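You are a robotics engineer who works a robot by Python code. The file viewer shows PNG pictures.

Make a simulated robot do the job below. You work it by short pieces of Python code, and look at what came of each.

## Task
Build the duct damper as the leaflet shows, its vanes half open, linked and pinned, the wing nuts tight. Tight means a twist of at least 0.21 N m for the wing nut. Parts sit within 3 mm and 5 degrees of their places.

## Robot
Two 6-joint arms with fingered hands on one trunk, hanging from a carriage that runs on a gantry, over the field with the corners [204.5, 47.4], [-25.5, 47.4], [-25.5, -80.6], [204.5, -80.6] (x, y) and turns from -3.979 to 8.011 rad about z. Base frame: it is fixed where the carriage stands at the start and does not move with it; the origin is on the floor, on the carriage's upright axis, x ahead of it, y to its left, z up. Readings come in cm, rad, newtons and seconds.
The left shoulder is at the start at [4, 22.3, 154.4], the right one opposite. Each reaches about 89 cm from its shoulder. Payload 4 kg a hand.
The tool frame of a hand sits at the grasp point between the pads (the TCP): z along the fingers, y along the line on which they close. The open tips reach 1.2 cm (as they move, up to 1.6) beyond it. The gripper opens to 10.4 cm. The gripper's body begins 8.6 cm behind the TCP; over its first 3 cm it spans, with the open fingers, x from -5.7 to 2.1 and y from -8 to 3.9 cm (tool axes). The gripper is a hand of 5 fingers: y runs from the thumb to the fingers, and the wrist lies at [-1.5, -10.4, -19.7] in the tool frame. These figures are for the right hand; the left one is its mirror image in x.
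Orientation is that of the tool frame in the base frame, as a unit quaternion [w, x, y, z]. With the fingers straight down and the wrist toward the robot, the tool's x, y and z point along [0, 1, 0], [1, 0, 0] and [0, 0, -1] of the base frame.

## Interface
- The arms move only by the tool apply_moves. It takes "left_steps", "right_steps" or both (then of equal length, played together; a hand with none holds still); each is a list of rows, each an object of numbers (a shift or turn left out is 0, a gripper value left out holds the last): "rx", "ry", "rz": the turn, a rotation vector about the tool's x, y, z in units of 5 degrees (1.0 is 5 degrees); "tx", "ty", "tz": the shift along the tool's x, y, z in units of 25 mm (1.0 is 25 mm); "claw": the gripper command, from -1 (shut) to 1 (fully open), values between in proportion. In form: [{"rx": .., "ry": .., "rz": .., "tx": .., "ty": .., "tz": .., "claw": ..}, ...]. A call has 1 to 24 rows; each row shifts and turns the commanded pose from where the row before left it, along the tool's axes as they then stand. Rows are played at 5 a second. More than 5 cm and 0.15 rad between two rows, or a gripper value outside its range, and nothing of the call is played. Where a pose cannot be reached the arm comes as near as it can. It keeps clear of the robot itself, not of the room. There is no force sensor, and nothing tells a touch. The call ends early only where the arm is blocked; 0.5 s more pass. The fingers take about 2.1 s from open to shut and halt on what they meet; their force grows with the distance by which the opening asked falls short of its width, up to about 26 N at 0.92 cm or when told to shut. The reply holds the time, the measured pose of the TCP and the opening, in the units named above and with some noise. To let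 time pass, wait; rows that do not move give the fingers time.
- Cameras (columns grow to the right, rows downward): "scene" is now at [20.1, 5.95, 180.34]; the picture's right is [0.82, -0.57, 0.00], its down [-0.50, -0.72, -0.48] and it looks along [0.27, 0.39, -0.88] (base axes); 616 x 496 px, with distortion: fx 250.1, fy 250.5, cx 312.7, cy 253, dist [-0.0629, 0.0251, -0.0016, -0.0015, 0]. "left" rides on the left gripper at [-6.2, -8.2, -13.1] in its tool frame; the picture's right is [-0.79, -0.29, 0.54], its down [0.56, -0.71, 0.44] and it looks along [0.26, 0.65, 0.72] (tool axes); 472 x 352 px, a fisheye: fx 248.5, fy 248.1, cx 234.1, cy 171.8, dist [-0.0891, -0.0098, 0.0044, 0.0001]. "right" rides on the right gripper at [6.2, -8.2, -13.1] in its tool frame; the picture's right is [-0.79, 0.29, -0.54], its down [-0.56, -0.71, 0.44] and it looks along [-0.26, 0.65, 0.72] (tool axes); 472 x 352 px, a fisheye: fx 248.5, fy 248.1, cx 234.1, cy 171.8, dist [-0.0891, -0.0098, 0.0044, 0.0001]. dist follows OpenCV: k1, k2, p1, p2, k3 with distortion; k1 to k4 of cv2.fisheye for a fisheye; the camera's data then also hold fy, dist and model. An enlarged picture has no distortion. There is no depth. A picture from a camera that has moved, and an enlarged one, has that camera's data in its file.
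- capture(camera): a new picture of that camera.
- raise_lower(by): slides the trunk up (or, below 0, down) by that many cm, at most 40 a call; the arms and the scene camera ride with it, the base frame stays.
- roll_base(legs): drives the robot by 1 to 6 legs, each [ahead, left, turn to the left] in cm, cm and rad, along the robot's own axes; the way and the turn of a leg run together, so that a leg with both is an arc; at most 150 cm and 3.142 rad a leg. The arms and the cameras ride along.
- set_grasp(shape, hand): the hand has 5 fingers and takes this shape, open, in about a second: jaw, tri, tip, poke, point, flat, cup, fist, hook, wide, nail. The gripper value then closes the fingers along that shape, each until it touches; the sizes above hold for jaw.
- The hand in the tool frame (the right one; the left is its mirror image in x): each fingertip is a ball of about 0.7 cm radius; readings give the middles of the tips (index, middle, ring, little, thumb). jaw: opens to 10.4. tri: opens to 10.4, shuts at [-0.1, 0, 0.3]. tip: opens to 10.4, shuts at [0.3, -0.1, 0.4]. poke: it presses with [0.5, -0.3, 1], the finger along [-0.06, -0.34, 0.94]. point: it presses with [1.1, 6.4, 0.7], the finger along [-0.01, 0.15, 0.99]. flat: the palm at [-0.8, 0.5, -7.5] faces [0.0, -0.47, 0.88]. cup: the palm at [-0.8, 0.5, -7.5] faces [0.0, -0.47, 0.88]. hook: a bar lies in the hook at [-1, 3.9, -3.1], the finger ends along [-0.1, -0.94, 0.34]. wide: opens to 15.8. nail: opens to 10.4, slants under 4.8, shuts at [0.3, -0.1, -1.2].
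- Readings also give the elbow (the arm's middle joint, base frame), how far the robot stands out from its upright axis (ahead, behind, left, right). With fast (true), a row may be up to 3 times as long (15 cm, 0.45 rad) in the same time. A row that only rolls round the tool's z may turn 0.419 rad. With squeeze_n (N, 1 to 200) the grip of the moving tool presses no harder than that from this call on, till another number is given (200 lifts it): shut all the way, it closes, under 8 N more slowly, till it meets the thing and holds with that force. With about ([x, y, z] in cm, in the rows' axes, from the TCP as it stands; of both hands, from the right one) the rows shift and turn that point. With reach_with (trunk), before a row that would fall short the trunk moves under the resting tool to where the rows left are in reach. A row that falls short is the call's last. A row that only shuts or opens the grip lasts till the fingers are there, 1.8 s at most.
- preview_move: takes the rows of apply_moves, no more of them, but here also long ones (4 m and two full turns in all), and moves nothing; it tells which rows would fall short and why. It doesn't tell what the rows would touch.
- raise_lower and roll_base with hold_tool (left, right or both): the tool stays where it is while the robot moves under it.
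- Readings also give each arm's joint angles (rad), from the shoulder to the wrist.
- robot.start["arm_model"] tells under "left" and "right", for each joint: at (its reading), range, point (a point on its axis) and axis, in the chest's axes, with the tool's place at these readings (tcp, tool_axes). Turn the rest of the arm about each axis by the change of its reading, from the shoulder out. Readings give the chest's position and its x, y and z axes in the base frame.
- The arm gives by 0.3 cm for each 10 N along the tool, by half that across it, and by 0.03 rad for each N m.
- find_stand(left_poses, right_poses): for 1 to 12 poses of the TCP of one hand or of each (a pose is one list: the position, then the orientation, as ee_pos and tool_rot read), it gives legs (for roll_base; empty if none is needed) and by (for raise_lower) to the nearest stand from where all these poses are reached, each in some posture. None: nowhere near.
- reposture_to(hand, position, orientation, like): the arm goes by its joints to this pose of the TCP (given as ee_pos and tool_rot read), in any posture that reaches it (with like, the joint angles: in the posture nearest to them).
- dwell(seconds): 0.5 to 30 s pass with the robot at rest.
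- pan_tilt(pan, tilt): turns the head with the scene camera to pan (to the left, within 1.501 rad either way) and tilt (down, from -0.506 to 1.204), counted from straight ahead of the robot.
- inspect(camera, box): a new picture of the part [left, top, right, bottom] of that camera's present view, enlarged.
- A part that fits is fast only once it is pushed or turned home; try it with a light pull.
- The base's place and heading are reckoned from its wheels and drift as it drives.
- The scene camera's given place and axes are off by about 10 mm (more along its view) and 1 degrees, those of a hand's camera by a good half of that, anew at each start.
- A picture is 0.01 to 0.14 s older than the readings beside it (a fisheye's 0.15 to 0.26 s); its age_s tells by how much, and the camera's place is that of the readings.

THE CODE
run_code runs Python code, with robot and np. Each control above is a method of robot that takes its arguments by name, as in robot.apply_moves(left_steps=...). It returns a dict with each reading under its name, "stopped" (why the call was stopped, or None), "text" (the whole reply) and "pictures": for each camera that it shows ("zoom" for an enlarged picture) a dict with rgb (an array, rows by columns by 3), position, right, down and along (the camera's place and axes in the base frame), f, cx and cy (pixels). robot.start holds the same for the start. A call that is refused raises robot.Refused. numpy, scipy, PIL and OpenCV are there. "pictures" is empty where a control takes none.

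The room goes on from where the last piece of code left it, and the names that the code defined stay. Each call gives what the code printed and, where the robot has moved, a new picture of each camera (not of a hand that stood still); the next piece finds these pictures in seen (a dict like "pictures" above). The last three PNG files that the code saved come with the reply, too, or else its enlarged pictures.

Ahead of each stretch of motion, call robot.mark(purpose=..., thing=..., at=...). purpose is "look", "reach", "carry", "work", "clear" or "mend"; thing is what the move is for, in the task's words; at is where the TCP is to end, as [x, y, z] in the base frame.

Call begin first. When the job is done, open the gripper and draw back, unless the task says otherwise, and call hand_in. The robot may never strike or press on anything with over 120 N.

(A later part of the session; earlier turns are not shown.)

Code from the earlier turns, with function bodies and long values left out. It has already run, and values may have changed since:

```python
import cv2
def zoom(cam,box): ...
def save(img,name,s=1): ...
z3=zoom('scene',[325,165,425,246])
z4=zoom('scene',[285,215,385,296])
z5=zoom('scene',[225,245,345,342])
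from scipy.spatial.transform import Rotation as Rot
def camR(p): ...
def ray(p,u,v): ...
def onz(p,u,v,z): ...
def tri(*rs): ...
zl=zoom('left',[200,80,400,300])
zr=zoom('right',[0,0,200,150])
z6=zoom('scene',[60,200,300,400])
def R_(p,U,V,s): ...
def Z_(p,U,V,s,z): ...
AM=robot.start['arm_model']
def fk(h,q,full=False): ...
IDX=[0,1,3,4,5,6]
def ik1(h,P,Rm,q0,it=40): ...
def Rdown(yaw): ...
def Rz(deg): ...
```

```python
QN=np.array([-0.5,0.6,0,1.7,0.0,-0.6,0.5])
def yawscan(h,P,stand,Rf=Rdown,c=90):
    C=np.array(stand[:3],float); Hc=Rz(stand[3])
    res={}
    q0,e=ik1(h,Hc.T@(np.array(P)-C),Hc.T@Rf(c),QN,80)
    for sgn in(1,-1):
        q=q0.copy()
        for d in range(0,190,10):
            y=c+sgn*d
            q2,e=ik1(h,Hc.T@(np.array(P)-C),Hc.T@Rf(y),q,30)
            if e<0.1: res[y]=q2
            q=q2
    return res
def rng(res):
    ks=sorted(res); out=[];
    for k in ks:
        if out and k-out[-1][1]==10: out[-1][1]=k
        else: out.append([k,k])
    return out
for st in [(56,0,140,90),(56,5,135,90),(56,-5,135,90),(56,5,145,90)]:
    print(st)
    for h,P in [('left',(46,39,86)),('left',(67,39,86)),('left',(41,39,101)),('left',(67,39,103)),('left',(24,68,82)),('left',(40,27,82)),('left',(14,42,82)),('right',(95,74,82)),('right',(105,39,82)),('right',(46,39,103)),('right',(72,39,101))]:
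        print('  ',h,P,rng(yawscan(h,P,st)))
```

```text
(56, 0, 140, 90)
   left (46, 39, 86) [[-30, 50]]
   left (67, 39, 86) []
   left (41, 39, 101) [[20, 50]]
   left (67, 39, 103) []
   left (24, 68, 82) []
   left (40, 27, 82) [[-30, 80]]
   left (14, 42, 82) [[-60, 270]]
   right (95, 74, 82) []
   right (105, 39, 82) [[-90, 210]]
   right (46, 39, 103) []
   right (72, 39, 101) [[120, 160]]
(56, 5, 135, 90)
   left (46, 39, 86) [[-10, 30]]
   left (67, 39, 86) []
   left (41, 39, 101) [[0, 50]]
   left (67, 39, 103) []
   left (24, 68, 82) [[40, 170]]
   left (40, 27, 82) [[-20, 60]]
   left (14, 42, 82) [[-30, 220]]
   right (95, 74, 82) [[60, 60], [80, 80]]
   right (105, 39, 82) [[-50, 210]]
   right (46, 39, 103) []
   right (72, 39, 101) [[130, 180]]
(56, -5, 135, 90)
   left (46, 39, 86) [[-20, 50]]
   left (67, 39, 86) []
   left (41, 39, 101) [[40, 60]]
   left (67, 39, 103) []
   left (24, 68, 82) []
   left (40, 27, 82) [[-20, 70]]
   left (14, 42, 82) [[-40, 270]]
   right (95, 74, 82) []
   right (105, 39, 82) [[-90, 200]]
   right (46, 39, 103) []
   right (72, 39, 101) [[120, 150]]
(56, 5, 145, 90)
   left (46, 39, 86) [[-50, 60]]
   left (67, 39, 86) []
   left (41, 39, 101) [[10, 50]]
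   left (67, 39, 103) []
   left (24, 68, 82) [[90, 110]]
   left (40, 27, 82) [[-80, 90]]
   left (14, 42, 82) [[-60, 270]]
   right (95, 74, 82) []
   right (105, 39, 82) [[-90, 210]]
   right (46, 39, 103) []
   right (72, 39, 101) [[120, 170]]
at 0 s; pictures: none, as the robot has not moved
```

```python
import time
for i in range(3):
    r=robot.capture(camera='left'); p=r['pictures']['left']; print(r.keys(),p['position'],np.round(p['right'],4).tolist(),np.round(p['along'],4).tolist())
r=robot.preview_move(left_steps=[{'tz':0}]); print(r)
print([m for m in dir(robot) if not m.startswith('_')])
for st in [(82,0,138,90),(82,-5,135,90),(75,-3,135,70),(85,0,135,80)]:
    print(st)
    for h,P in [('left',(46,39,86)),('left',(67,39,86)),('left',(41,39,101)),('left',(67,39,103)),('left',(24,68,82)),('left',(40,27,82)),('left',(19,48,82)),('left',(14,42,82))]:
        print('  ',h,P,rng(yawscan(h,P,st)))
```

```text
dict_keys(['stopped', 'text', 'taken', 'pictures']) [ 18.19  30.12 121.66] [-0.2888, -0.7889, -0.5423] [0.6447, 0.2585, -0.7194]
dict_keys(['stopped', 'text', 'taken', 'pictures']) [ 18.19  30.12 121.66] [-0.2888, -0.7889, -0.5423] [0.6447, 0.2585, -0.7194]
dict_keys(['stopped', 'text', 'taken', 'pictures']) [ 18.19  30.12 121.66] [-0.2888, -0.7889, -0.5423] [0.6447, 0.2585, -0.7194]
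{'stopped': None, 'text': 'every row is in reach\nleft fingertips at the last pose, as now bent (base frame): [[32.2, 35.4, 108.2], [32.3, 37.5, 108.1], [32.3, 39.6, 108.5], [31.9, 42.0, 110.3], [20.5, 36.5, 108.3]]', 'every row is in reach': '', 'left fingertips at the last pose, as now bent (base frame)': [[32.2, 35.4, 108.2], [32.3, 37.5, 108.1], [32.3, 39.6, 108.5], [31.9, 42.0, 110.3], [20.5, 36.5, 108.3]], 'pictures': {}}
['Refused', 'start']
(82, 0, 138, 90)
   left (46, 39, 86) [[-30, 220]]
   left (67, 39, 86) [[-20, 70]]
   left (41, 39, 101) [[-20, 30], [100, 170]]
   left (67, 39, 103) [[40, 50]]
   left (24, 68, 82) []
   left (40, 27, 82) [[-50, 230]]
   left (19, 48, 82) [[80, 190]]
   left (14, 42, 82) [[90, 200]]
(82, -5, 135, 90)
   left (46, 39, 86) [[-20, 210]]
   left (67, 39, 86) [[-10, 80]]
   left (41, 39, 101) [[-10, 170]]
   left (67, 39, 103) [[50, 60]]
   left (24, 68, 82) []
   left (40, 27, 82) [[-40, 220]]
   left (19, 48, 82) [[90, 180]]
   left (14, 42, 82) [[90, 190]]
(75, -3, 135, 70)
   left (46, 39, 86) [[-60, 180]]
   left (67, 39, 86) [[-30, 90]]
   left (41, 39, 101) [[-90, -60]]
   left (67, 39, 103) [[-20, 20]]
   left (24, 68, 82) [[110, 130]]
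   left (40, 27, 82) [[90, 200]]
   left (19, 48, 82) [[40, 240]]
   left (14, 42, 82) [[50, 90], [120, 250]]
(85, 0, 135, 80)
   left (46, 39, 86) [[-40, 200]]
   left (67, 39, 86) [[-30, 120], [190, 200]]
   left (41, 39, 101) [[-50, -30], [170, 190]]
   left (67, 39, 103) [[-20, 20]]
   left (24, 68, 82) []
   left (40, 27, 82) [[110, 220]]
   left (19, 48, 82) [[80, 210]]
   left (14, 42, 82) [[90, 220]]
at 0 s; pictures: scene
```

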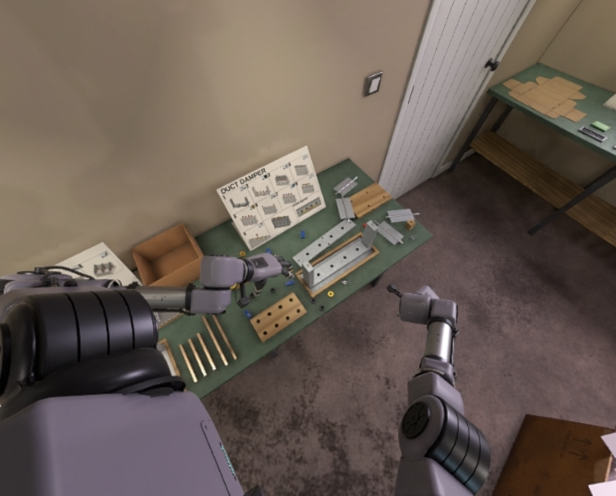

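```python
rs=np.random.RandomState(0)
def ikall(h,P,Rm,stand,n=16):
    C=np.array(stand[:3],float); Hc=Rz(stand[3]); Pl=Hc.T@(np.array(P,float)-C); Rl=Hc.T@Rm
    out=[]
    seeds=[np.array([0.0,0.3,0,1.4,a,b,c]) for a in(-1.8,0,1.8) for b in(-0.8,0.8) for c in(-1.8,0,1.8)]
    for s in seeds:
        q,e=ik1(h,Pl,Rl,s,40)
        if e<0.05 and not any(np.abs(q-o).max()<0.05 for o in out): out.append(q)
    return out
for st in [(85,-2,135,90),(90,0,130,90)]:
    print(st)
    for P,y in [((46,39,86),90),((67,39,86),90),((67,39,103),90),((41,39,101),90),((40,27,82),120),((19,48,82),120),((27,45,82),90)]:
        print(' ',P,y,[np.round(q[IDX],2).tolist() for q in ikall('left',P,Rdown(y),st)])
```

```text
(85, -2, 135, 90)
  (46, 39, 86) 90 [[-0.26, 0.87, 1.75, -2.42, 0.79, -2.95], [-0.27, 0.5, 1.97, 0.35, -1.02, 0.22]]
  (67, 39, 86) 90 [[-0.2, -0.38, 1.99, -0.27, -1.13, -0.17]]
  (67, 39, 103) 90 []
  (41, 39, 101) 90 []
  (40, 27, 82) 120 [[-0.66, 0.59, 1.97, -0.1, -0.85, 1.05]]
  (19, 48, 82) 120 [[0.34, 0.65, 0.89, 0.51, -0.71, 0.18], [0.38, 0.79, 0.56, -2.16, 0.58, 2.83]]
  (27, 45, 82) 90 [[0.07, 0.73, 1.27, 0.92, -0.79, -0.29], [0.12, 0.81, 0.85, -1.76, 0.69, 2.3]]
(90, 0, 130, 90)
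  (46, 39, 86) 90 [[-0.45, 1.27, 1.8, -2.23, 0.58, -2.73], [-0.48, 0.93, 2.07, 0.49, -0.84, 0.55], [-1.12, 1.82, 1.87, -0.51, -0.39, 2.3]]
  (67, 39, 86) 90 [[-0.21, 0.44, 2.18, -2.84, 1.28, -2.88], [-0.21, -0.22, 2.21, -0.15, -1.34, -0.13]]
  (67, 39, 103) 90 [[0.2, -0.33, 2.49, -0.33, -1.99, -0.29], [0.19, 0.64, 2.43, -2.55, 1.83, -2.65]]
  (41, 39, 101) 90 []
  (40, 27, 82) 120 []
  (19, 48, 82) 120 [[0.31, 0.79, 0.95, 0.68, -0.78, 0.13], [0.37, 0.9, 0.57, -2.02, 0.65, 2.75]]
  (27, 45, 82) 90 [[-0.01, 0.93, 1.31, 1.12, -0.79, -0.29], [0.06, 0.95, 0.87, -1.59, 0.75, 2.26]]
at 0 s; pictures: none, as the robot has not moved
```

```python
def _rodb(a,th):
    K=np.array([[0,-a[2],a[1]],[a[2],0,-a[0]],[-a[1],a[0],0]])
    return np.eye(3)+np.sin(th)[:,None,None]*K+(1-np.cos(th))[:,None,None]*(K@K)
def fkb(h,Q):
    m=AM[h]; N=len(Q); Rr=np.tile(np.eye(3),(N,1,1)); t=np.zeros((N,3)); ax=[];pp=[]
    for j,i in enumerate(IDX):
        a=np.array(m['axis'][i],float); a/=np.linalg.norm(a); p=np.array(m['point'][i],float)
        ax.append(Rr@a); pp.append(Rr@p+t)
        Rk=_rodb(a,Q[:,j]-m['at'][i]); tk=p-Rk@p
        t=t+np.einsum('nij,nj->ni',Rr,tk); Rr=Rr@Rk
    return Rr@np.array(m['tcp'])+t, Rr@np.array(m['tool_axes'],float).T, np.stack(ax,1), np.stack(pp,1)
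LIM=np.array(AM['left']['range'])[IDX]
def ikb(h,P,Rm,Q0,it=40):
    Q=np.array(Q0,float).copy()
    for k in range(it):
        Pc,Rc,ax,pp=fkb(h,Q)
        e=np.concatenate([P-Pc,20*Rot.from_matrix(Rm@Rc.transpose(0,2,1)).as_rotvec()],1)
        J=np.concatenate([np.cross(ax,Pc[:,None]-pp),20*ax],2)  # N,6 joints,6
        dq=np.linalg.solve(J@J.transpose(0,2,1)+0.5*np.eye(6),(J@e[:,:,None]))[:,:,0]
        s=np.minimum(1,0.4/np.maximum(np.abs(dq).max(1),1e-9)); Q=np.clip(Q+dq*s[:,None],LIM[:,0],LIM[:,1])
    Pc,Rc,ax,pp=fkb(h,Q)
    e=np.linalg.norm(np.concatenate([P-Pc,20*Rot.from_matrix(Rm@Rc.transpose(0,2,1)).as_rotvec()],1),axis=1)
    return Q,e,pp
Q0N=np.array([0.0,0.2,1.6,0,-0.9,0.0])
def standscore(h,poses,stands,detail=False):
    S=np.array(stands,float); Hs=Rot.from_euler('z',S[:,3:4],degrees=True).as_matrix()
    P=np.array([p for p,_ in poses],float); Rm=np.array([r for _,r in poses])
    Pl=np.einsum('sji,spj->spi',Hs,P[None]-S[:,None,:3]).reshape(-1,3); Rl=np.einsum('sji,pjk->spik',Hs,Rm).reshape(-1,3,3)
    Q,e,pp=ikb(h,Pl,Rl,np.tile(Q0N,(len(Pl),1)))
    mg=np.minimum((Q-LIM[:,0]),(LIM[:,1]-Q)); mg[:,2]=np.minimum(mg[:,2],Q[:,2]-0.3); mg=np.minimum(mg.min(1),-Q[:,4]-0.15)
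    mg=np.where(e<0.1,mg,-e).reshape(len(S),len(P))
    if detail: return mg,Q.reshape(len(S),len(P),6),(np.einsum('sij,spj->spi',Hs,pp[:,2].reshape(len(S),len(P),3))+S[:,None,:3])
    return mg
def Rtilt(yaw,ty=0,tx=0): return Rdown(yaw)@Rot.from_euler('y',ty,degrees=True).as_matrix()@Rot.from_euler('x',tx,degrees=True).as_matrix()
import itertools
def search(h,poses,xs,ys,zs,hs,top=8):
    st=list(itertools.product(xs,ys,zs,hs)); mg=standscore(h,poses,st); o=np.argsort(-mg.min(1))
    for i in o[:top]: print(st[i],round(mg[i].min(),2),np.round(mg[i],1))
t0=time.time()
poses=[((x,y,z),Rdown(yw)) for (x,y,yw) in[(27,45,90),(19,48,100),(38,32,90),(40,27,90),(46,39,90),(67,39,90)] for z in(83,102)]
search('left',poses,range(60,105,8),range(-25,10,8),(128,135,142),(70,80,90,100))
print(time.time()-t0)
```

```text
(60, -25, 135, 70) 0.02 [0.7 0.7 0.5 0.8 0.7 0.3 0.6 0.2 0.5 0.4 0.1 0. ]
(60, -25, 128, 70) 0.0 [0.9 0.5 0.8 0.6 0.6 0.2 0.5 0.1 0.5 0.2 0.1 0. ]
(68, -17, 142, 70) -1.91 [ 0.5  0.6  0.4  0.7  0.6 -1.9  0.6 -1.9  0.6  0.4  0.2  0. ]
(60, -25, 142, 70) -2.08 [ 0.5  0.8 -2.1  0.9  0.6  0.5  0.6  0.3  0.5  0.5  0.2  0.1]
(68, -25, 128, 80) -2.35 [ 0.7  0.5  0.   0.7  0.7  0.3  0.6  0.2  0.5  0.3  0.  -2.3]
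(68, -25, 135, 80) -3.58 [ 0.4  0.7 -3.6  0.6  0.7  0.5  0.6  0.3  0.5  0.5  0.1 -1. ]
(76, -25, 128, 80) -4.46 [ 0.5  0.6 -4.5  0.3  0.8  0.5  0.6 -1.7  0.7  0.3  0.2  0.1]
(76, -17, 142, 80) -4.91 [ 0.3  0.9 -4.9  0.7  0.6  0.4  0.6  0.3  0.6  0.6  0.2  0.1]
2.234433889389038
at 0 s; pictures: none, as the robot has not moved
```

```python
def seedQ(h,P,Rm):
    # analytic guess: wrist point, then wrist angles by table look-up
    sx=1 if h=='left' else -1
    W=P+Rm@np.array([1.5*sx,-10.4,-19.7]); d=W-np.array([4,22.3*sx,0]); d[:,1]*=sx; d[:,1]-=5
    L1,L2=34.5,33.5; r=np.clip(np.linalg.norm(d,axis=1),22,L1+L2-0.5)
    q4=np.arccos((r*r-L1*L1-L2*L2)/(2*L1*L2)); a=L1+L2*np.cos(q4); b=L2*np.sin(q4)
    q2=np.arcsin(np.clip(d[:,1]/a,-0.39,0.98)); q1=np.arctan2(d[:,0],-d[:,2])-np.arctan2(b,a*np.cos(q2))
    Q=np.stack([q1,q2,q4,0*q1,0*q1-0.9,0*q1],1)
    best=None
    for q5 in(-1.5,-.75,0,.75,1.5):
        for q6 in(-1.4,-0.6):
            for q7 in(-2.4,-1.6,-.8,0,.8,1.6,2.4):
                Qt=Q.copy();Qt[:,3:]=[q5,q6,q7]; Rc=fkb(h,Qt)[1]; s=np.einsum('nij,nij->n',Rc,Rm)
                if best is None: best=Qt;bs=s
                else: m=s>bs; best[m]=Qt[m]; bs[m]=s[m]
    return np.clip(best,LIM[:,0],LIM[:,1])
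def standscore(h,poses,stands,detail=False):
    S=np.array(stands,float); Hs=Rot.from_euler('z',S[:,3:4],degrees=True).as_matrix()
    P=np.array([p for p,_ in poses],float); Rm=np.array([r for _,r in poses])
    Pl=np.einsum('sji,spj->spi',Hs,P[None]-S[:,None,:3]).reshape(-1,3); Rl=np.einsum('sji,pjk->spik',Hs,Rm).reshape(-1,3,3)
    Q,e,pp=ikb(h,Pl,Rl,seedQ(h,Pl,Rl),25)
    mg=np.minimum((Q-LIM[:,0]),(LIM[:,1]-Q)); mg[:,2]=np.minimum(mg[:,2],Q[:,2]-0.3); mg=np.minimum(mg.min(1),-Q[:,4]-0.15)
    mg=np.where(e<0.1,mg,-e).reshape(len(S),len(P))
    if detail: return mg,Q.reshape(len(S),len(P),6),(np.einsum('sij,spj->spi',Hs,pp[:,2].reshape(len(S),len(P),3))+S[:,None,:3])
    return mg
t0=time.time()
search('left',poses,range(60,105,8),range(-25,10,8),(128,135,142),(70,80,90,100))
print(time.time()-t0)
print(standscore('left',poses,[(68,-17,142,70)],True))
```

```text
(60, -25, 135, 70) 0.02 [0.7 0.7 0.5 0.8 0.7 0.3 0.6 0.2 0.5 0.4 0.1 0. ]
(60, -25, 128, 70) 0.0 [0.9 0.5 0.8 0.6 0.6 0.2 0.5 0.1 0.5 0.2 0.1 0. ]
(60, -25, 142, 70) -1.7 [ 0.5  0.8 -1.7  0.9  0.6  0.5  0.6  0.3  0.5  0.5  0.2  0.1]
(68, -17, 142, 70) -1.94 [ 0.5  0.6  0.4  0.7  0.6 -1.8  0.6 -1.9  0.6  0.4  0.2  0. ]
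(68, -25, 128, 80) -2.35 [ 0.7  0.5  0.   0.7  0.7  0.3  0.6  0.2  0.5  0.3  0.  -2.3]
(68, -25, 135, 80) -3.58 [ 0.4  0.7 -3.6  0.6  0.7  0.5  0.6  0.3  0.5  0.5  0.1 -1. ]
(76, -25, 128, 80) -5.05 [ 0.5  0.6 -5.   0.3  0.8  0.5  0.6 -1.8  0.7  0.3  0.2  0.1]
(76, -17, 142, 80) -5.39 [ 0.3  0.9 -5.4  0.7  0.6  0.4  0.6  0.3  0.6  0.6  0.2  0.1]
3.764936685562134
(array([[ 0.46,  0.64,  0.38,  0.67,  0.56, -1.81,  0.56, -1.94,  0.64,  0.44,  0.18,  0.05]]), array([[[ 0.04,  0.62,  1.13,  0.57, -0.61,  0.14],
        [-0.31,  1.16,  1.73,  0.7 , -0.79,  0.71],
        [ 0.3 ,  0.66,  0.7 ,  0.69, -0.53, -0.01],
        [-0.14,  1.11,  1.48,  0.77, -0.82,  0.61],
        [-0.37,  0.44,  1.67,  0.07, -0.71,  0.59],
        [-0.73,  1.2 ,  2.23,  0.2 , -0.92,  1.32],
        [-0.49,  0.37,  1.77, -0.05, -0.71,  0.65],
        [-0.93,  1.29,  2.35, -0.01, -0.95,  1.57],
        [-0.08,  0.24,  1.5 , -0.03, -0.83,  0.45],
        [-0.06,  0.44,  2.07,  0.14, -1.4 ,  0.53],
        [ 0.13, -0.22,  1.25, -0.56, -0.82,  0.58],
        [ 0.2 , -0.35,  1.8 , -0.54, -1.36,  0.25]]]), array([[[ 31.15,   5.21, 114.1 ],
        [ 18.36,   3.93, 127.88],
        [ 32.35,  11.82, 116.87],
        [ 19.71,   5.74, 126.48],
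        [ 31.83,  -8.45, 111.83],
        [ 16.2 ,  -0.25, 130.73],
        [ 32.56, -13.03, 112.21],
        [ 15.36,   0.27, 133.87],
        [ 40.97,  -2.37, 108.42],
        [ 35.09,   0.33, 110.69],
        [ 57.99,  -1.19, 109.1 ],
        [ 62.79,  -0.77, 110.97]]]))
at 0 s; pictures: none, as the robot has not moved
```

```python
search('left',poses,range(60,105,6),range(-25,10,6),(135,142,149,155),(70,80,90,100),14)
```

```text
(66, -25, 135, 70) 0.12 [0.6 0.8 0.1 0.9 0.8 0.3 0.7 0.2 0.7 0.4 0.2 0.1]
(66, -19, 142, 70) 0.05 [0.5 0.8 0.3 0.8 0.6 0.3 0.6 0.2 0.6 0.5 0.2 0. ]
(60, -25, 135, 70) 0.02 [0.7 0.7 0.5 0.8 0.7 0.3 0.6 0.2 0.5 0.4 0.1 0. ]
(66, -13, 149, 70) -1.43 [ 0.3  0.6  0.2  0.6  0.4  0.4  0.3  0.3  0.5  0.5  0.2 -1.4]
(60, -19, 149, 70) -1.66 [ 0.3  0.9 -1.7  0.8  0.4  0.5  0.4  0.4  0.4  0.5  0.2 -0.7]
(60, -25, 142, 70) -1.7 [ 0.5  0.8 -1.7  0.9  0.6  0.5  0.6  0.3  0.5  0.5  0.2  0.1]
(72, -19, 135, 80) -2.59 [ 0.7  0.7  0.1  0.8  0.8  0.3  0.6  0.1  0.6  0.4  0.1 -2.6]
(72, -13, 149, 70) -2.83 [ 0.3  0.4 -2.8  0.5  0.3  0.2  0.3  0.1  0.4  0.5  0.3  0.1]
(72, -1, 155, 70) -3.04 [ 0.1  0.1 -1.   0.1 -0.4  0.1 -0.1  0.   0.1  0.4  0.2 -3. ]
(66, -25, 135, 80) -3.4 [ 0.5  0.7 -2.6  0.7  0.6  0.4  0.6  0.3  0.4  0.5  0.1 -3.4]
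(72, -13, 149, 80) -3.56 [ 0.3  0.8 -3.6  0.7  0.4  0.5  0.4  0.3  0.4  0.6  0.1 -3. ]
(66, -19, 149, 70) -3.72 [ 0.2  0.7 -3.7  0.7  0.4  0.5  0.4  0.4  0.4  0.7  0.2  0.1]
(72, -7, 155, 70) -3.75 [ 0.1  0.3 -3.7  0.3  0.   0.3 -0.1  0.2  0.2  0.6  0.3  0.1]
(60, -13, 155, 70) -3.81 [ 0.1  0.7 -2.3  0.6  0.2  0.5  0.2  0.4  0.2  0.4 -0.1 -3.8]
at 0 s; pictures: none, as the robot has not moved
```

```python
S={}
LOG=[]
def upd(r):
    for k,v in r.items():
        if k not in('pictures','text'): S[k]=v
    LOG.append({k:v for k,v in r.items() if k not in('pictures',)})
    if r.get('stopped'): print('STOPPED:',r['stopped'])
    return r
upd(robot.start)
def quat(Rm): x,y,z,w=Rot.from_matrix(Rm).as_quat(); return [float(w),float(x),float(y),float(z)]
def qmat(q): return Rot.from_quat([q[1],q[2],q[3],q[0]]).as_matrix()
def q7(q): return [float(q[0]),float(q[1]),0.0]+[float(a) for a in q[2:]]
def leg_to(x,y,hd):
    c=np.array(S['chest position']); ax=np.array(S['chest axes']); h0=np.arctan2(ax[0][1],ax[0][0])
    th=(np.radians(hd)-h0+np.pi)%(2*np.pi)-np.pi; d=np.array([x,y])-c[:2]; a=-(h0+th/2)
    v=np.array([[np.cos(a),-np.sin(a)],[np.sin(a),np.cos(a)]])@d/np.sinc(th/2/np.pi)
    return [float(v[0]),float(v[1]),float(th)]
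Pr=(40,-28,117); Rr=Rdown(50)
mg,Q,E=standscore('right',[(Pr,Rr)],[(0,0,154.5,0)],True); print(mg,Q,E)
robot.mark(purpose='reach',thing='the stand at the bench, right arm drawn in',at=list(Pr))
r=upd(robot.reposture_to(hand='right',position=list(Pr),orientation=quat(Rr),like=q7(Q[0,0]))); print(r['text'])
```

```text
[[0.24]] [[[-0.09  0.6   2.27  0.95 -1.46 -0.4 ]]] [[[  4.55 -41.68 125.9 ]]]
clock: 3.9
left_ee_pos: [26.37, 36.47, 108.4]
left_tool_rot: [-0.001, 0.706, 0.708, 0.0]
left_finger_gap: 10.35
left_shape: jaw
left_fingertips: [[-1.09, 5.81, 0.34], [1.03, 5.9, 0.42], [3.11, 5.91, -0.01], [5.44, 5.47, -1.85], [0.03, -5.86, 0.17]]
left_joint angles: [-0.901, 0.78, 0.0, 2.311, 0.024, -0.757, 0.763]
left_elbow: [-13.16, 46.6, 136.91]
right_ee_pos: [39.95, -27.96, 117.02]
right_tool_rot: [-0.001, 0.343, 0.939, 0.001]
right_finger_gap: 10.36
right_shape: jaw
right_fingertips: [[1.13, 5.83, 0.25], [-1.02, 5.96, 0.4], [-3.04, 5.84, 0.05], [-5.48, 5.47, -1.83], [0.01, -5.89, 0.26]]
right_joint angles: [-0.089, 0.6, 0.0, 2.274, 0.955, -1.459, -0.393]
right_elbow: [4.57, -41.62, 125.54]
trunk travel left (down, up): [-71.7, 8.3]
robot x, y, heading: [0.32, -0.49, -0.001]
stands out: [48.7, 21.1, 54.5, 49.4]
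chest position: [-0.02, 0.03, 154.57]
chest axes: [[1.0, 0.0, 0.0], [0.0, 1.0, 0.0], [0.0, 0.0, 1.0]]
head pan, tilt: [0.967, 1.072]
at 4 s; pictures: scene, right
```

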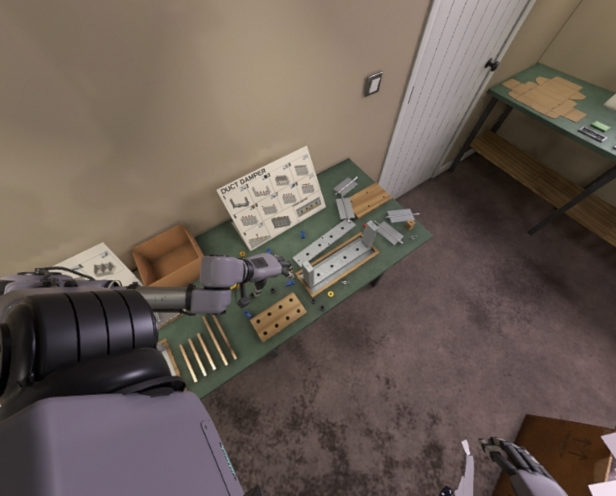

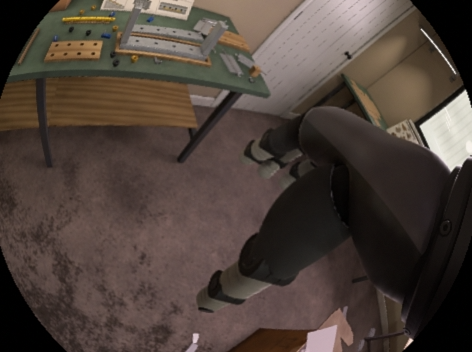

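```python
zr2=zoom('right',[110,0,210,75]); zr3=zoom('right',[190,10,280,90]); zr4=zoom('right',[30,0,150,80])
save(zr2['rgb'],'a.png',2.5); save(zr3['rgb'],'b.png',2.5)
robot.mark(purpose='reach',thing='the stand for the black bushes',at=[43.5,20.3,97])
leg=leg_to(70,-16,72); print(leg)
r=upd(robot.roll_base(legs=[leg])); print(r['text'])
r=upd(robot.pan_tilt(pan=0.6,tilt=0.98))
```

```text
[50.481788696315355, -57.85770796448614, 1.2566370614359172]
clock: 8.2
left_ee_pos: [43.8, 20.08, 108.43]
left_tool_rot: [-0.001, 0.16, 0.987, 0.0]
left_finger_gap: 10.37
left_shape: jaw
left_fingertips: [[-1.09, 5.81, 0.34], [1.03, 5.9, 0.42], [3.11, 5.91, -0.01], [5.44, 5.47, -1.85], [0.03, -5.86, 0.17]]
left_joint angles: [-0.901, 0.778, 0.0, 2.311, 0.024, -0.757, 0.763]
left_elbow: [21.65, -14.01, 137.08]
right_ee_pos: [109.15, 12.51, 117.04]
right_tool_rot: [-0.002, -0.271, 0.963, 0.0]
right_finger_gap: 10.36
right_shape: jaw
right_fingertips: [[1.13, 5.83, 0.25], [-1.02, 5.96, 0.4], [-3.04, 5.84, 0.05], [-5.48, 5.47, -1.83], [0.01, -5.89, 0.26]]
right_joint angles: [-0.087, 0.602, 0.0, 2.272, 0.958, -1.459, -0.393]
right_elbow: [110.76, -25.59, 126.02]
trunk travel left (down, up): [-71.7, 8.3]
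robot x, y, heading: [69.73, -16.31, 1.244]
stands out: [48.8, 21.1, 54.5, 49.4]
chest position: [69.9, -16.45, 154.36]
chest axes: [[0.3183, 0.948, -0.0001], [-0.948, 0.3183, 0.0], [0.0001, 0.0001, 1.0]]
head pan, tilt: [0.967, 1.072]
cut short: leg 1
at 9 s; pictures: scene, right, left, a.png, b.png
```

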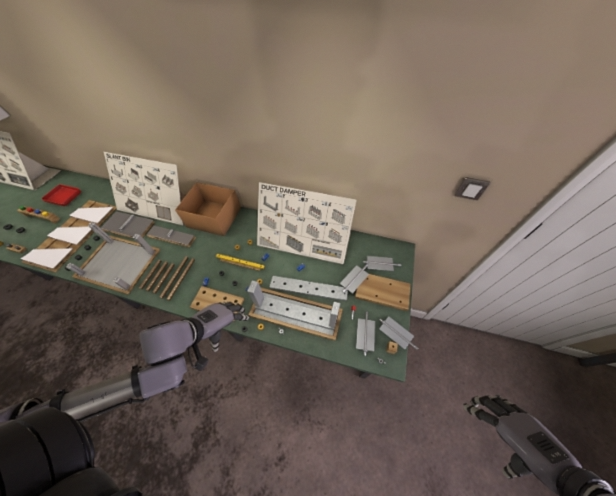

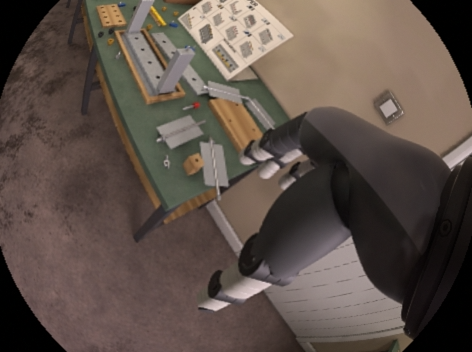

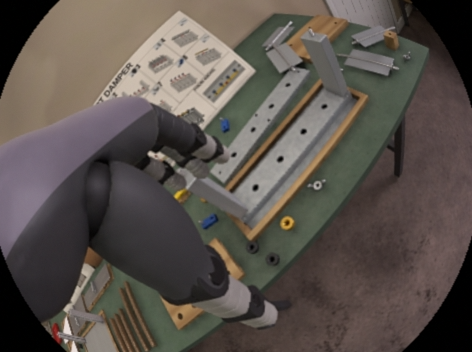

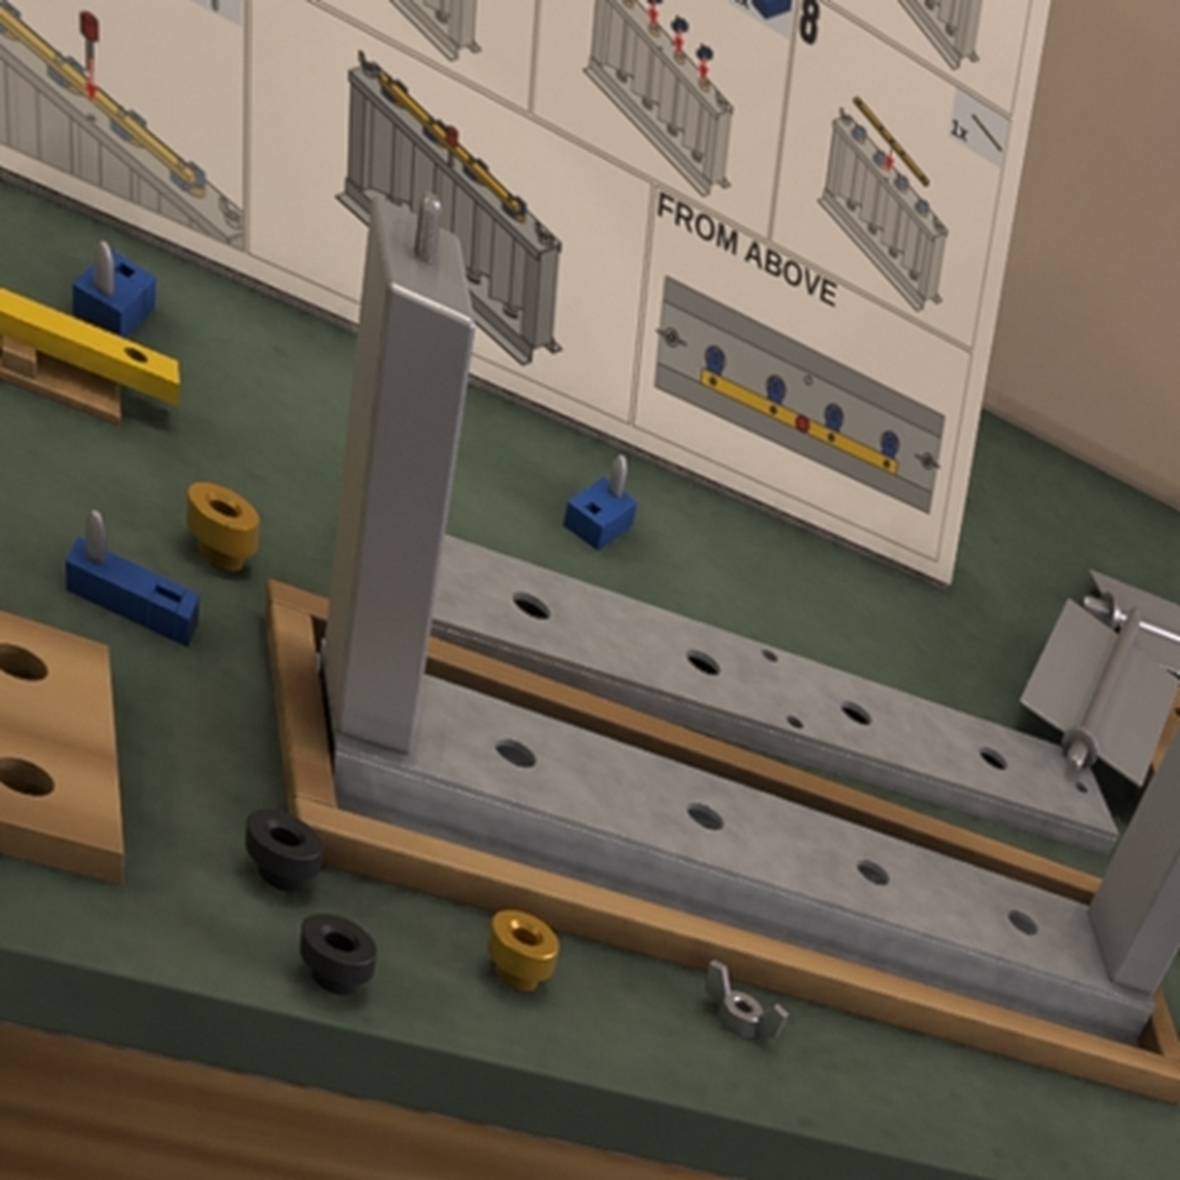

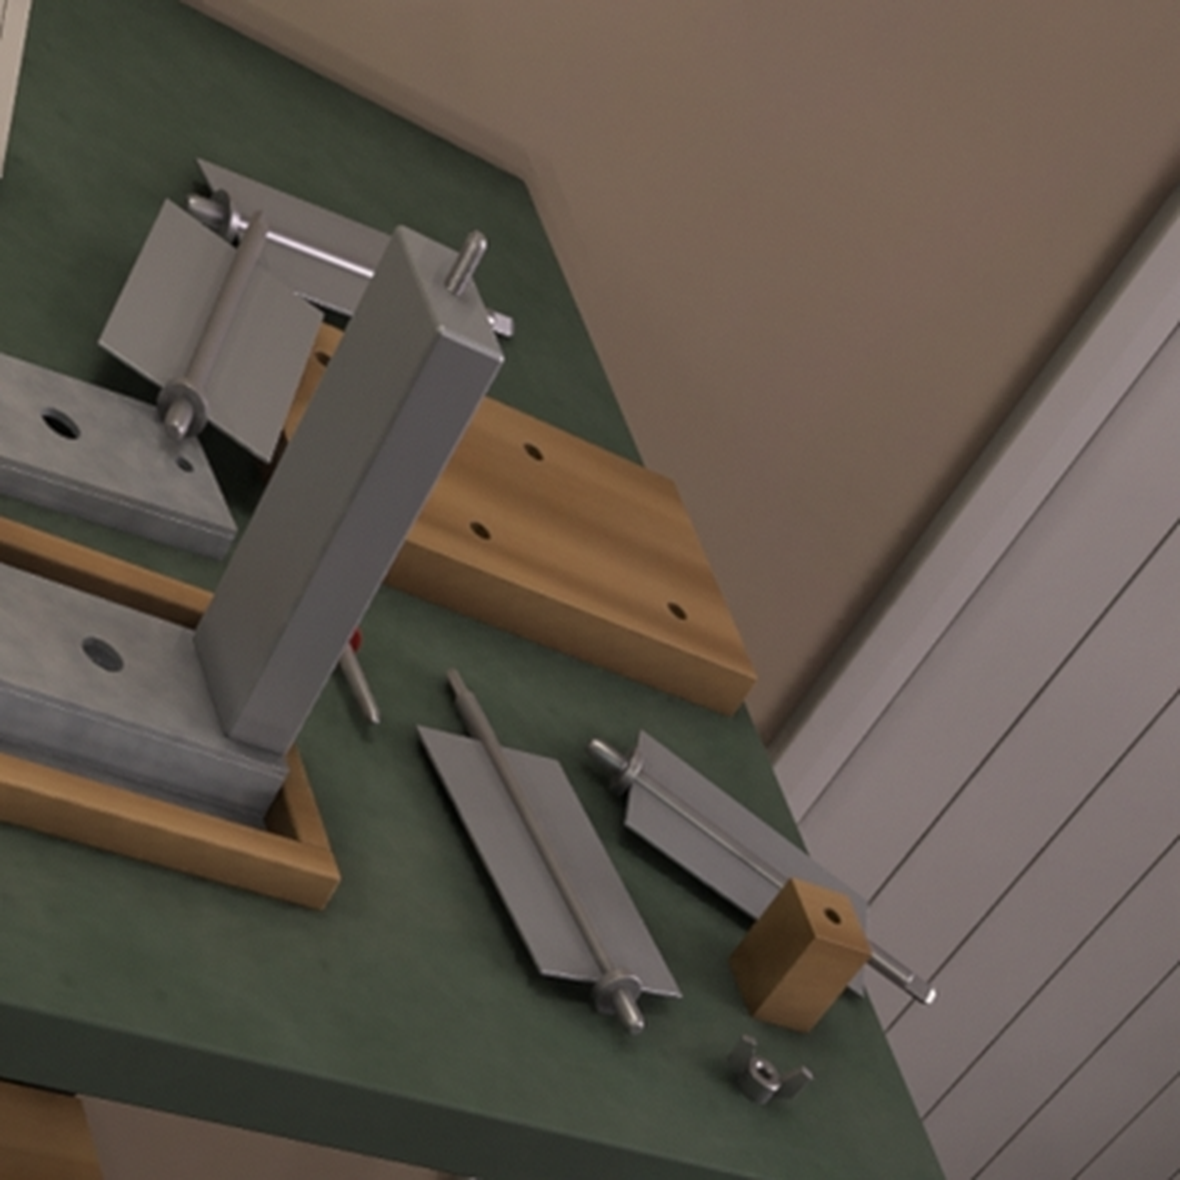

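```python
s1a=zoom('scene',[255,183,360,268]); s1b=zoom('scene',[200,232,303,315]); s1c=zoom('scene',[240,272,343,355]); s1d=zoom('scene',[325,250,428,333]); s1e=zoom('scene',[325,295,428,378])
save(s1a['rgb'],'a.png',2.5); save(s1b['rgb'],'b.png',2.5); save(s1c['rgb'],'c.png',2.5)
print({k:(v if k!='rgb' else v.shape) for k,v in s1a.items()})
```

```text
{'position': array([ 72.88,   6.37, 181.09]), 'right': array([0.96, 0.27, 0.  ]), 'down': array([ 0.23, -0.8 , -0.56]), 'along': array([-0.15,  0.54, -0.83]), 'f': 1458.4, 'cx': 338.2, 'cy': 411.5, 'age_s': 0.037, 'rgb': (500, 616, 3)}
at 9 s; pictures: a.png, b.png, c.png
```

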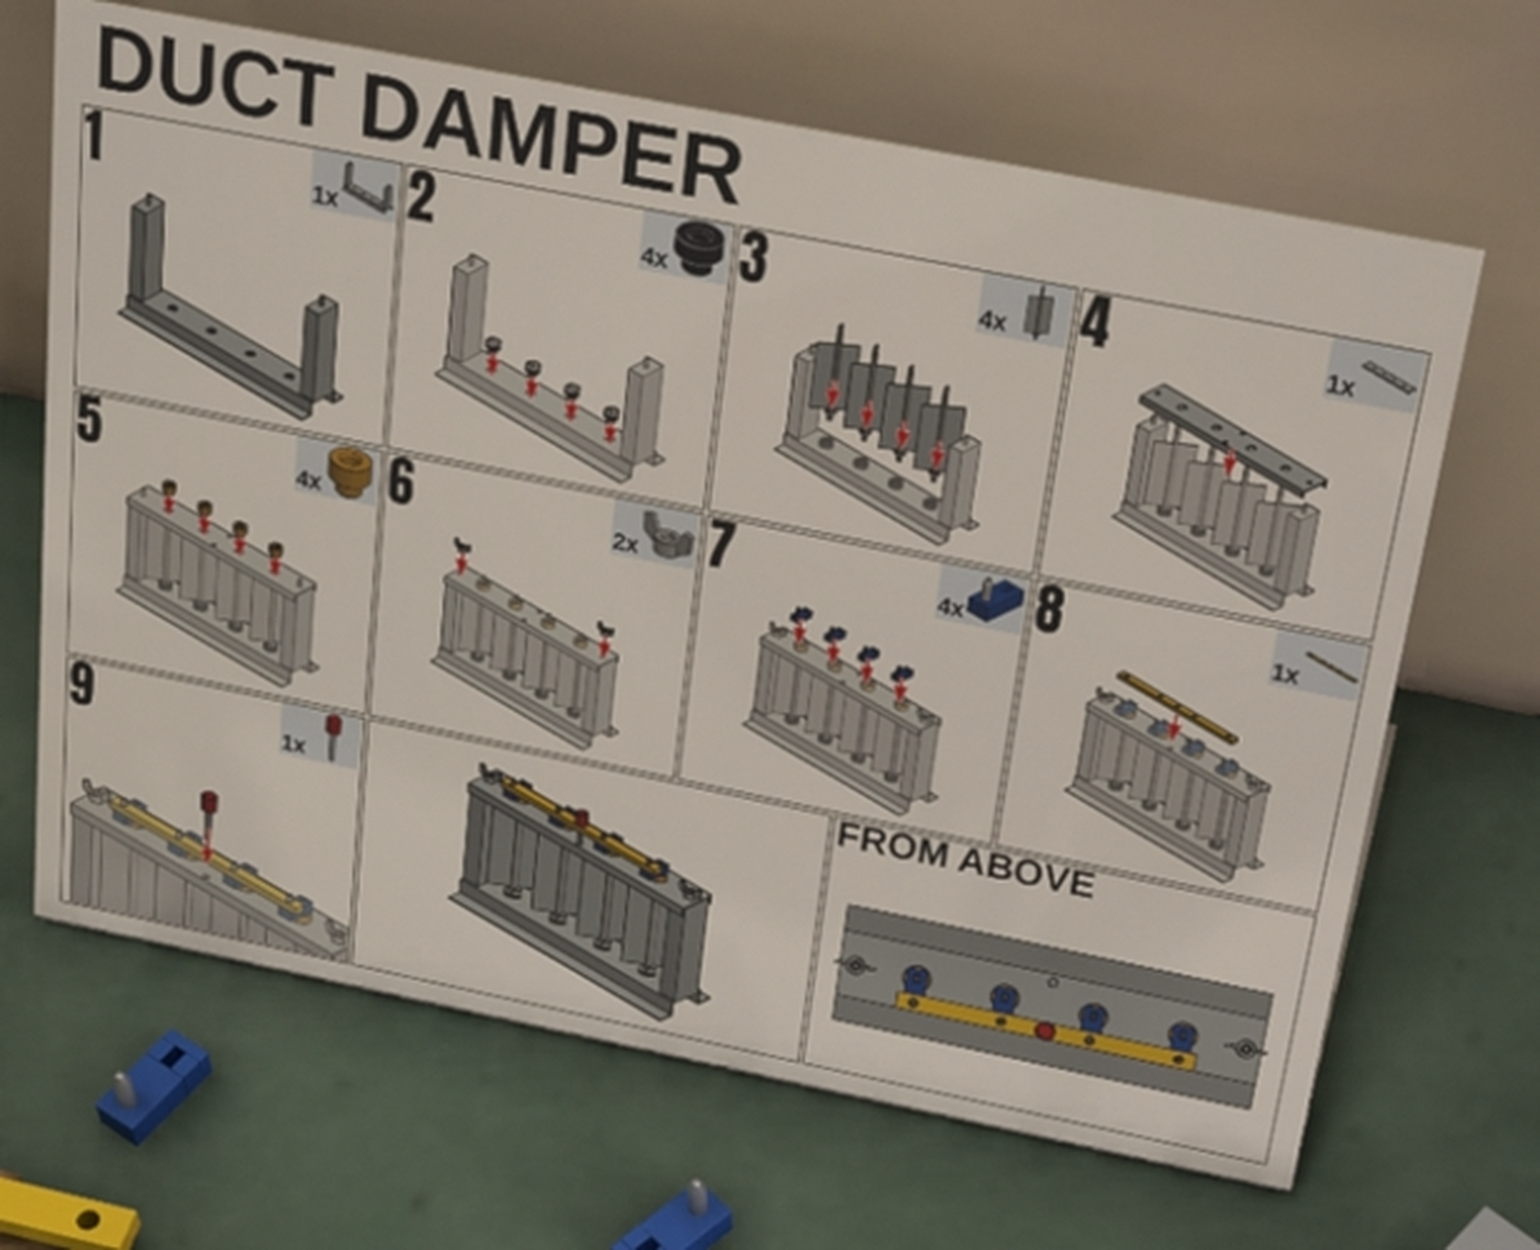

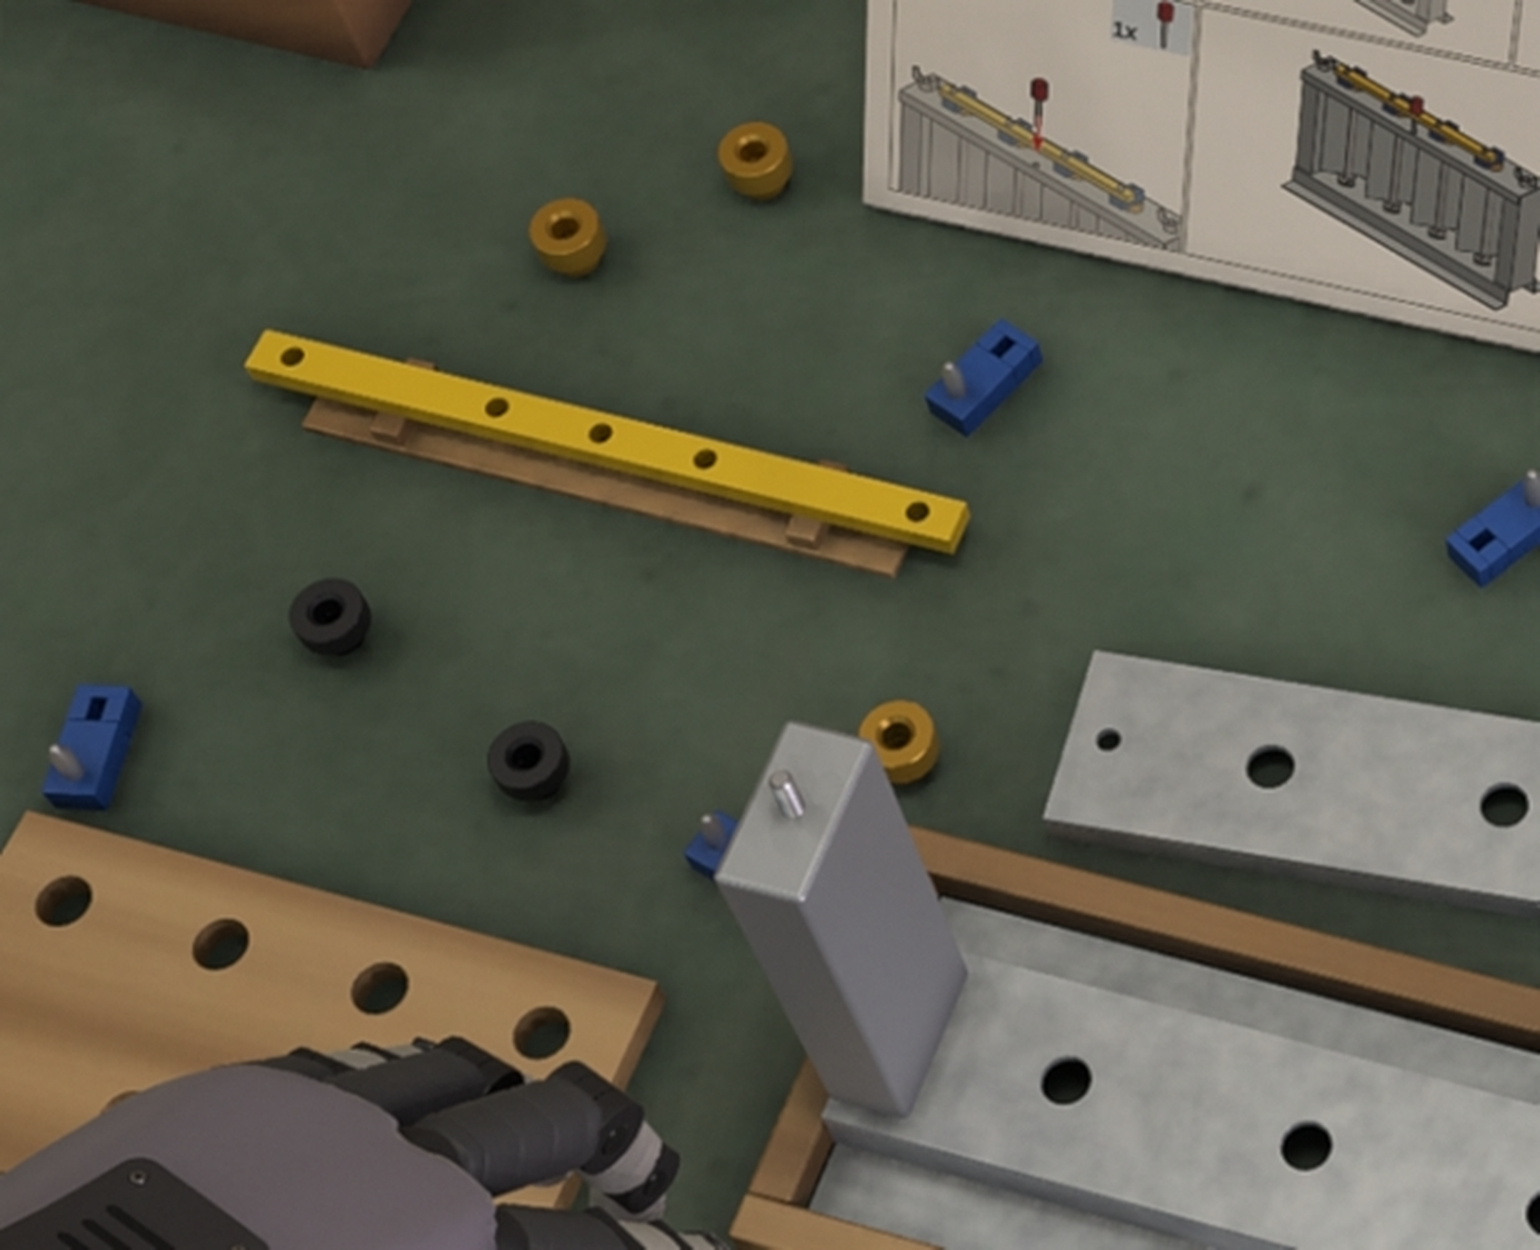

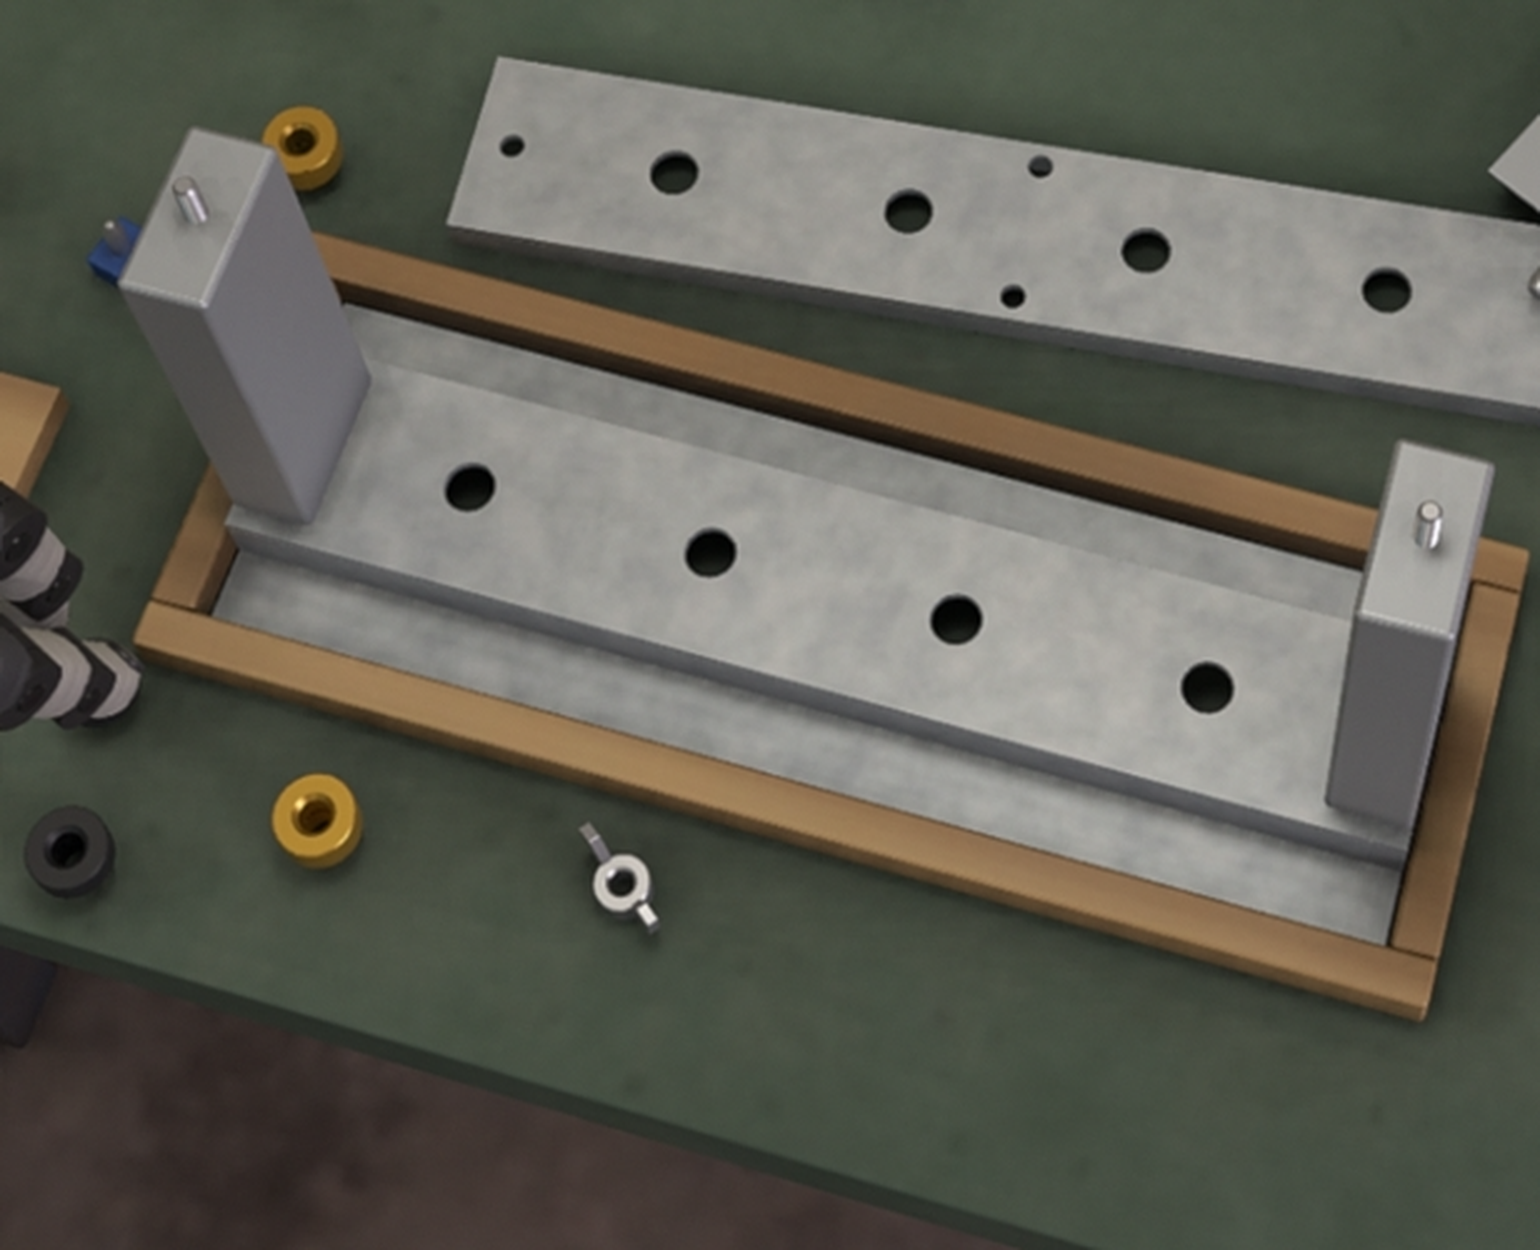

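```python
l1a=zoom('left',[215,150,335,270]); l1b=zoom('left',[250,30,380,160]); r1a=zoom('right',[100,10,220,130]); r1b=zoom('right',[145,70,275,200])
save(s1d['rgb'],'a.png',2.5); save(s1e['rgb'],'b.png',2.5); save(l1a['rgb'],'c.png',2.5)
```

```text
at 9 s; pictures: a.png, b.png, c.png
```

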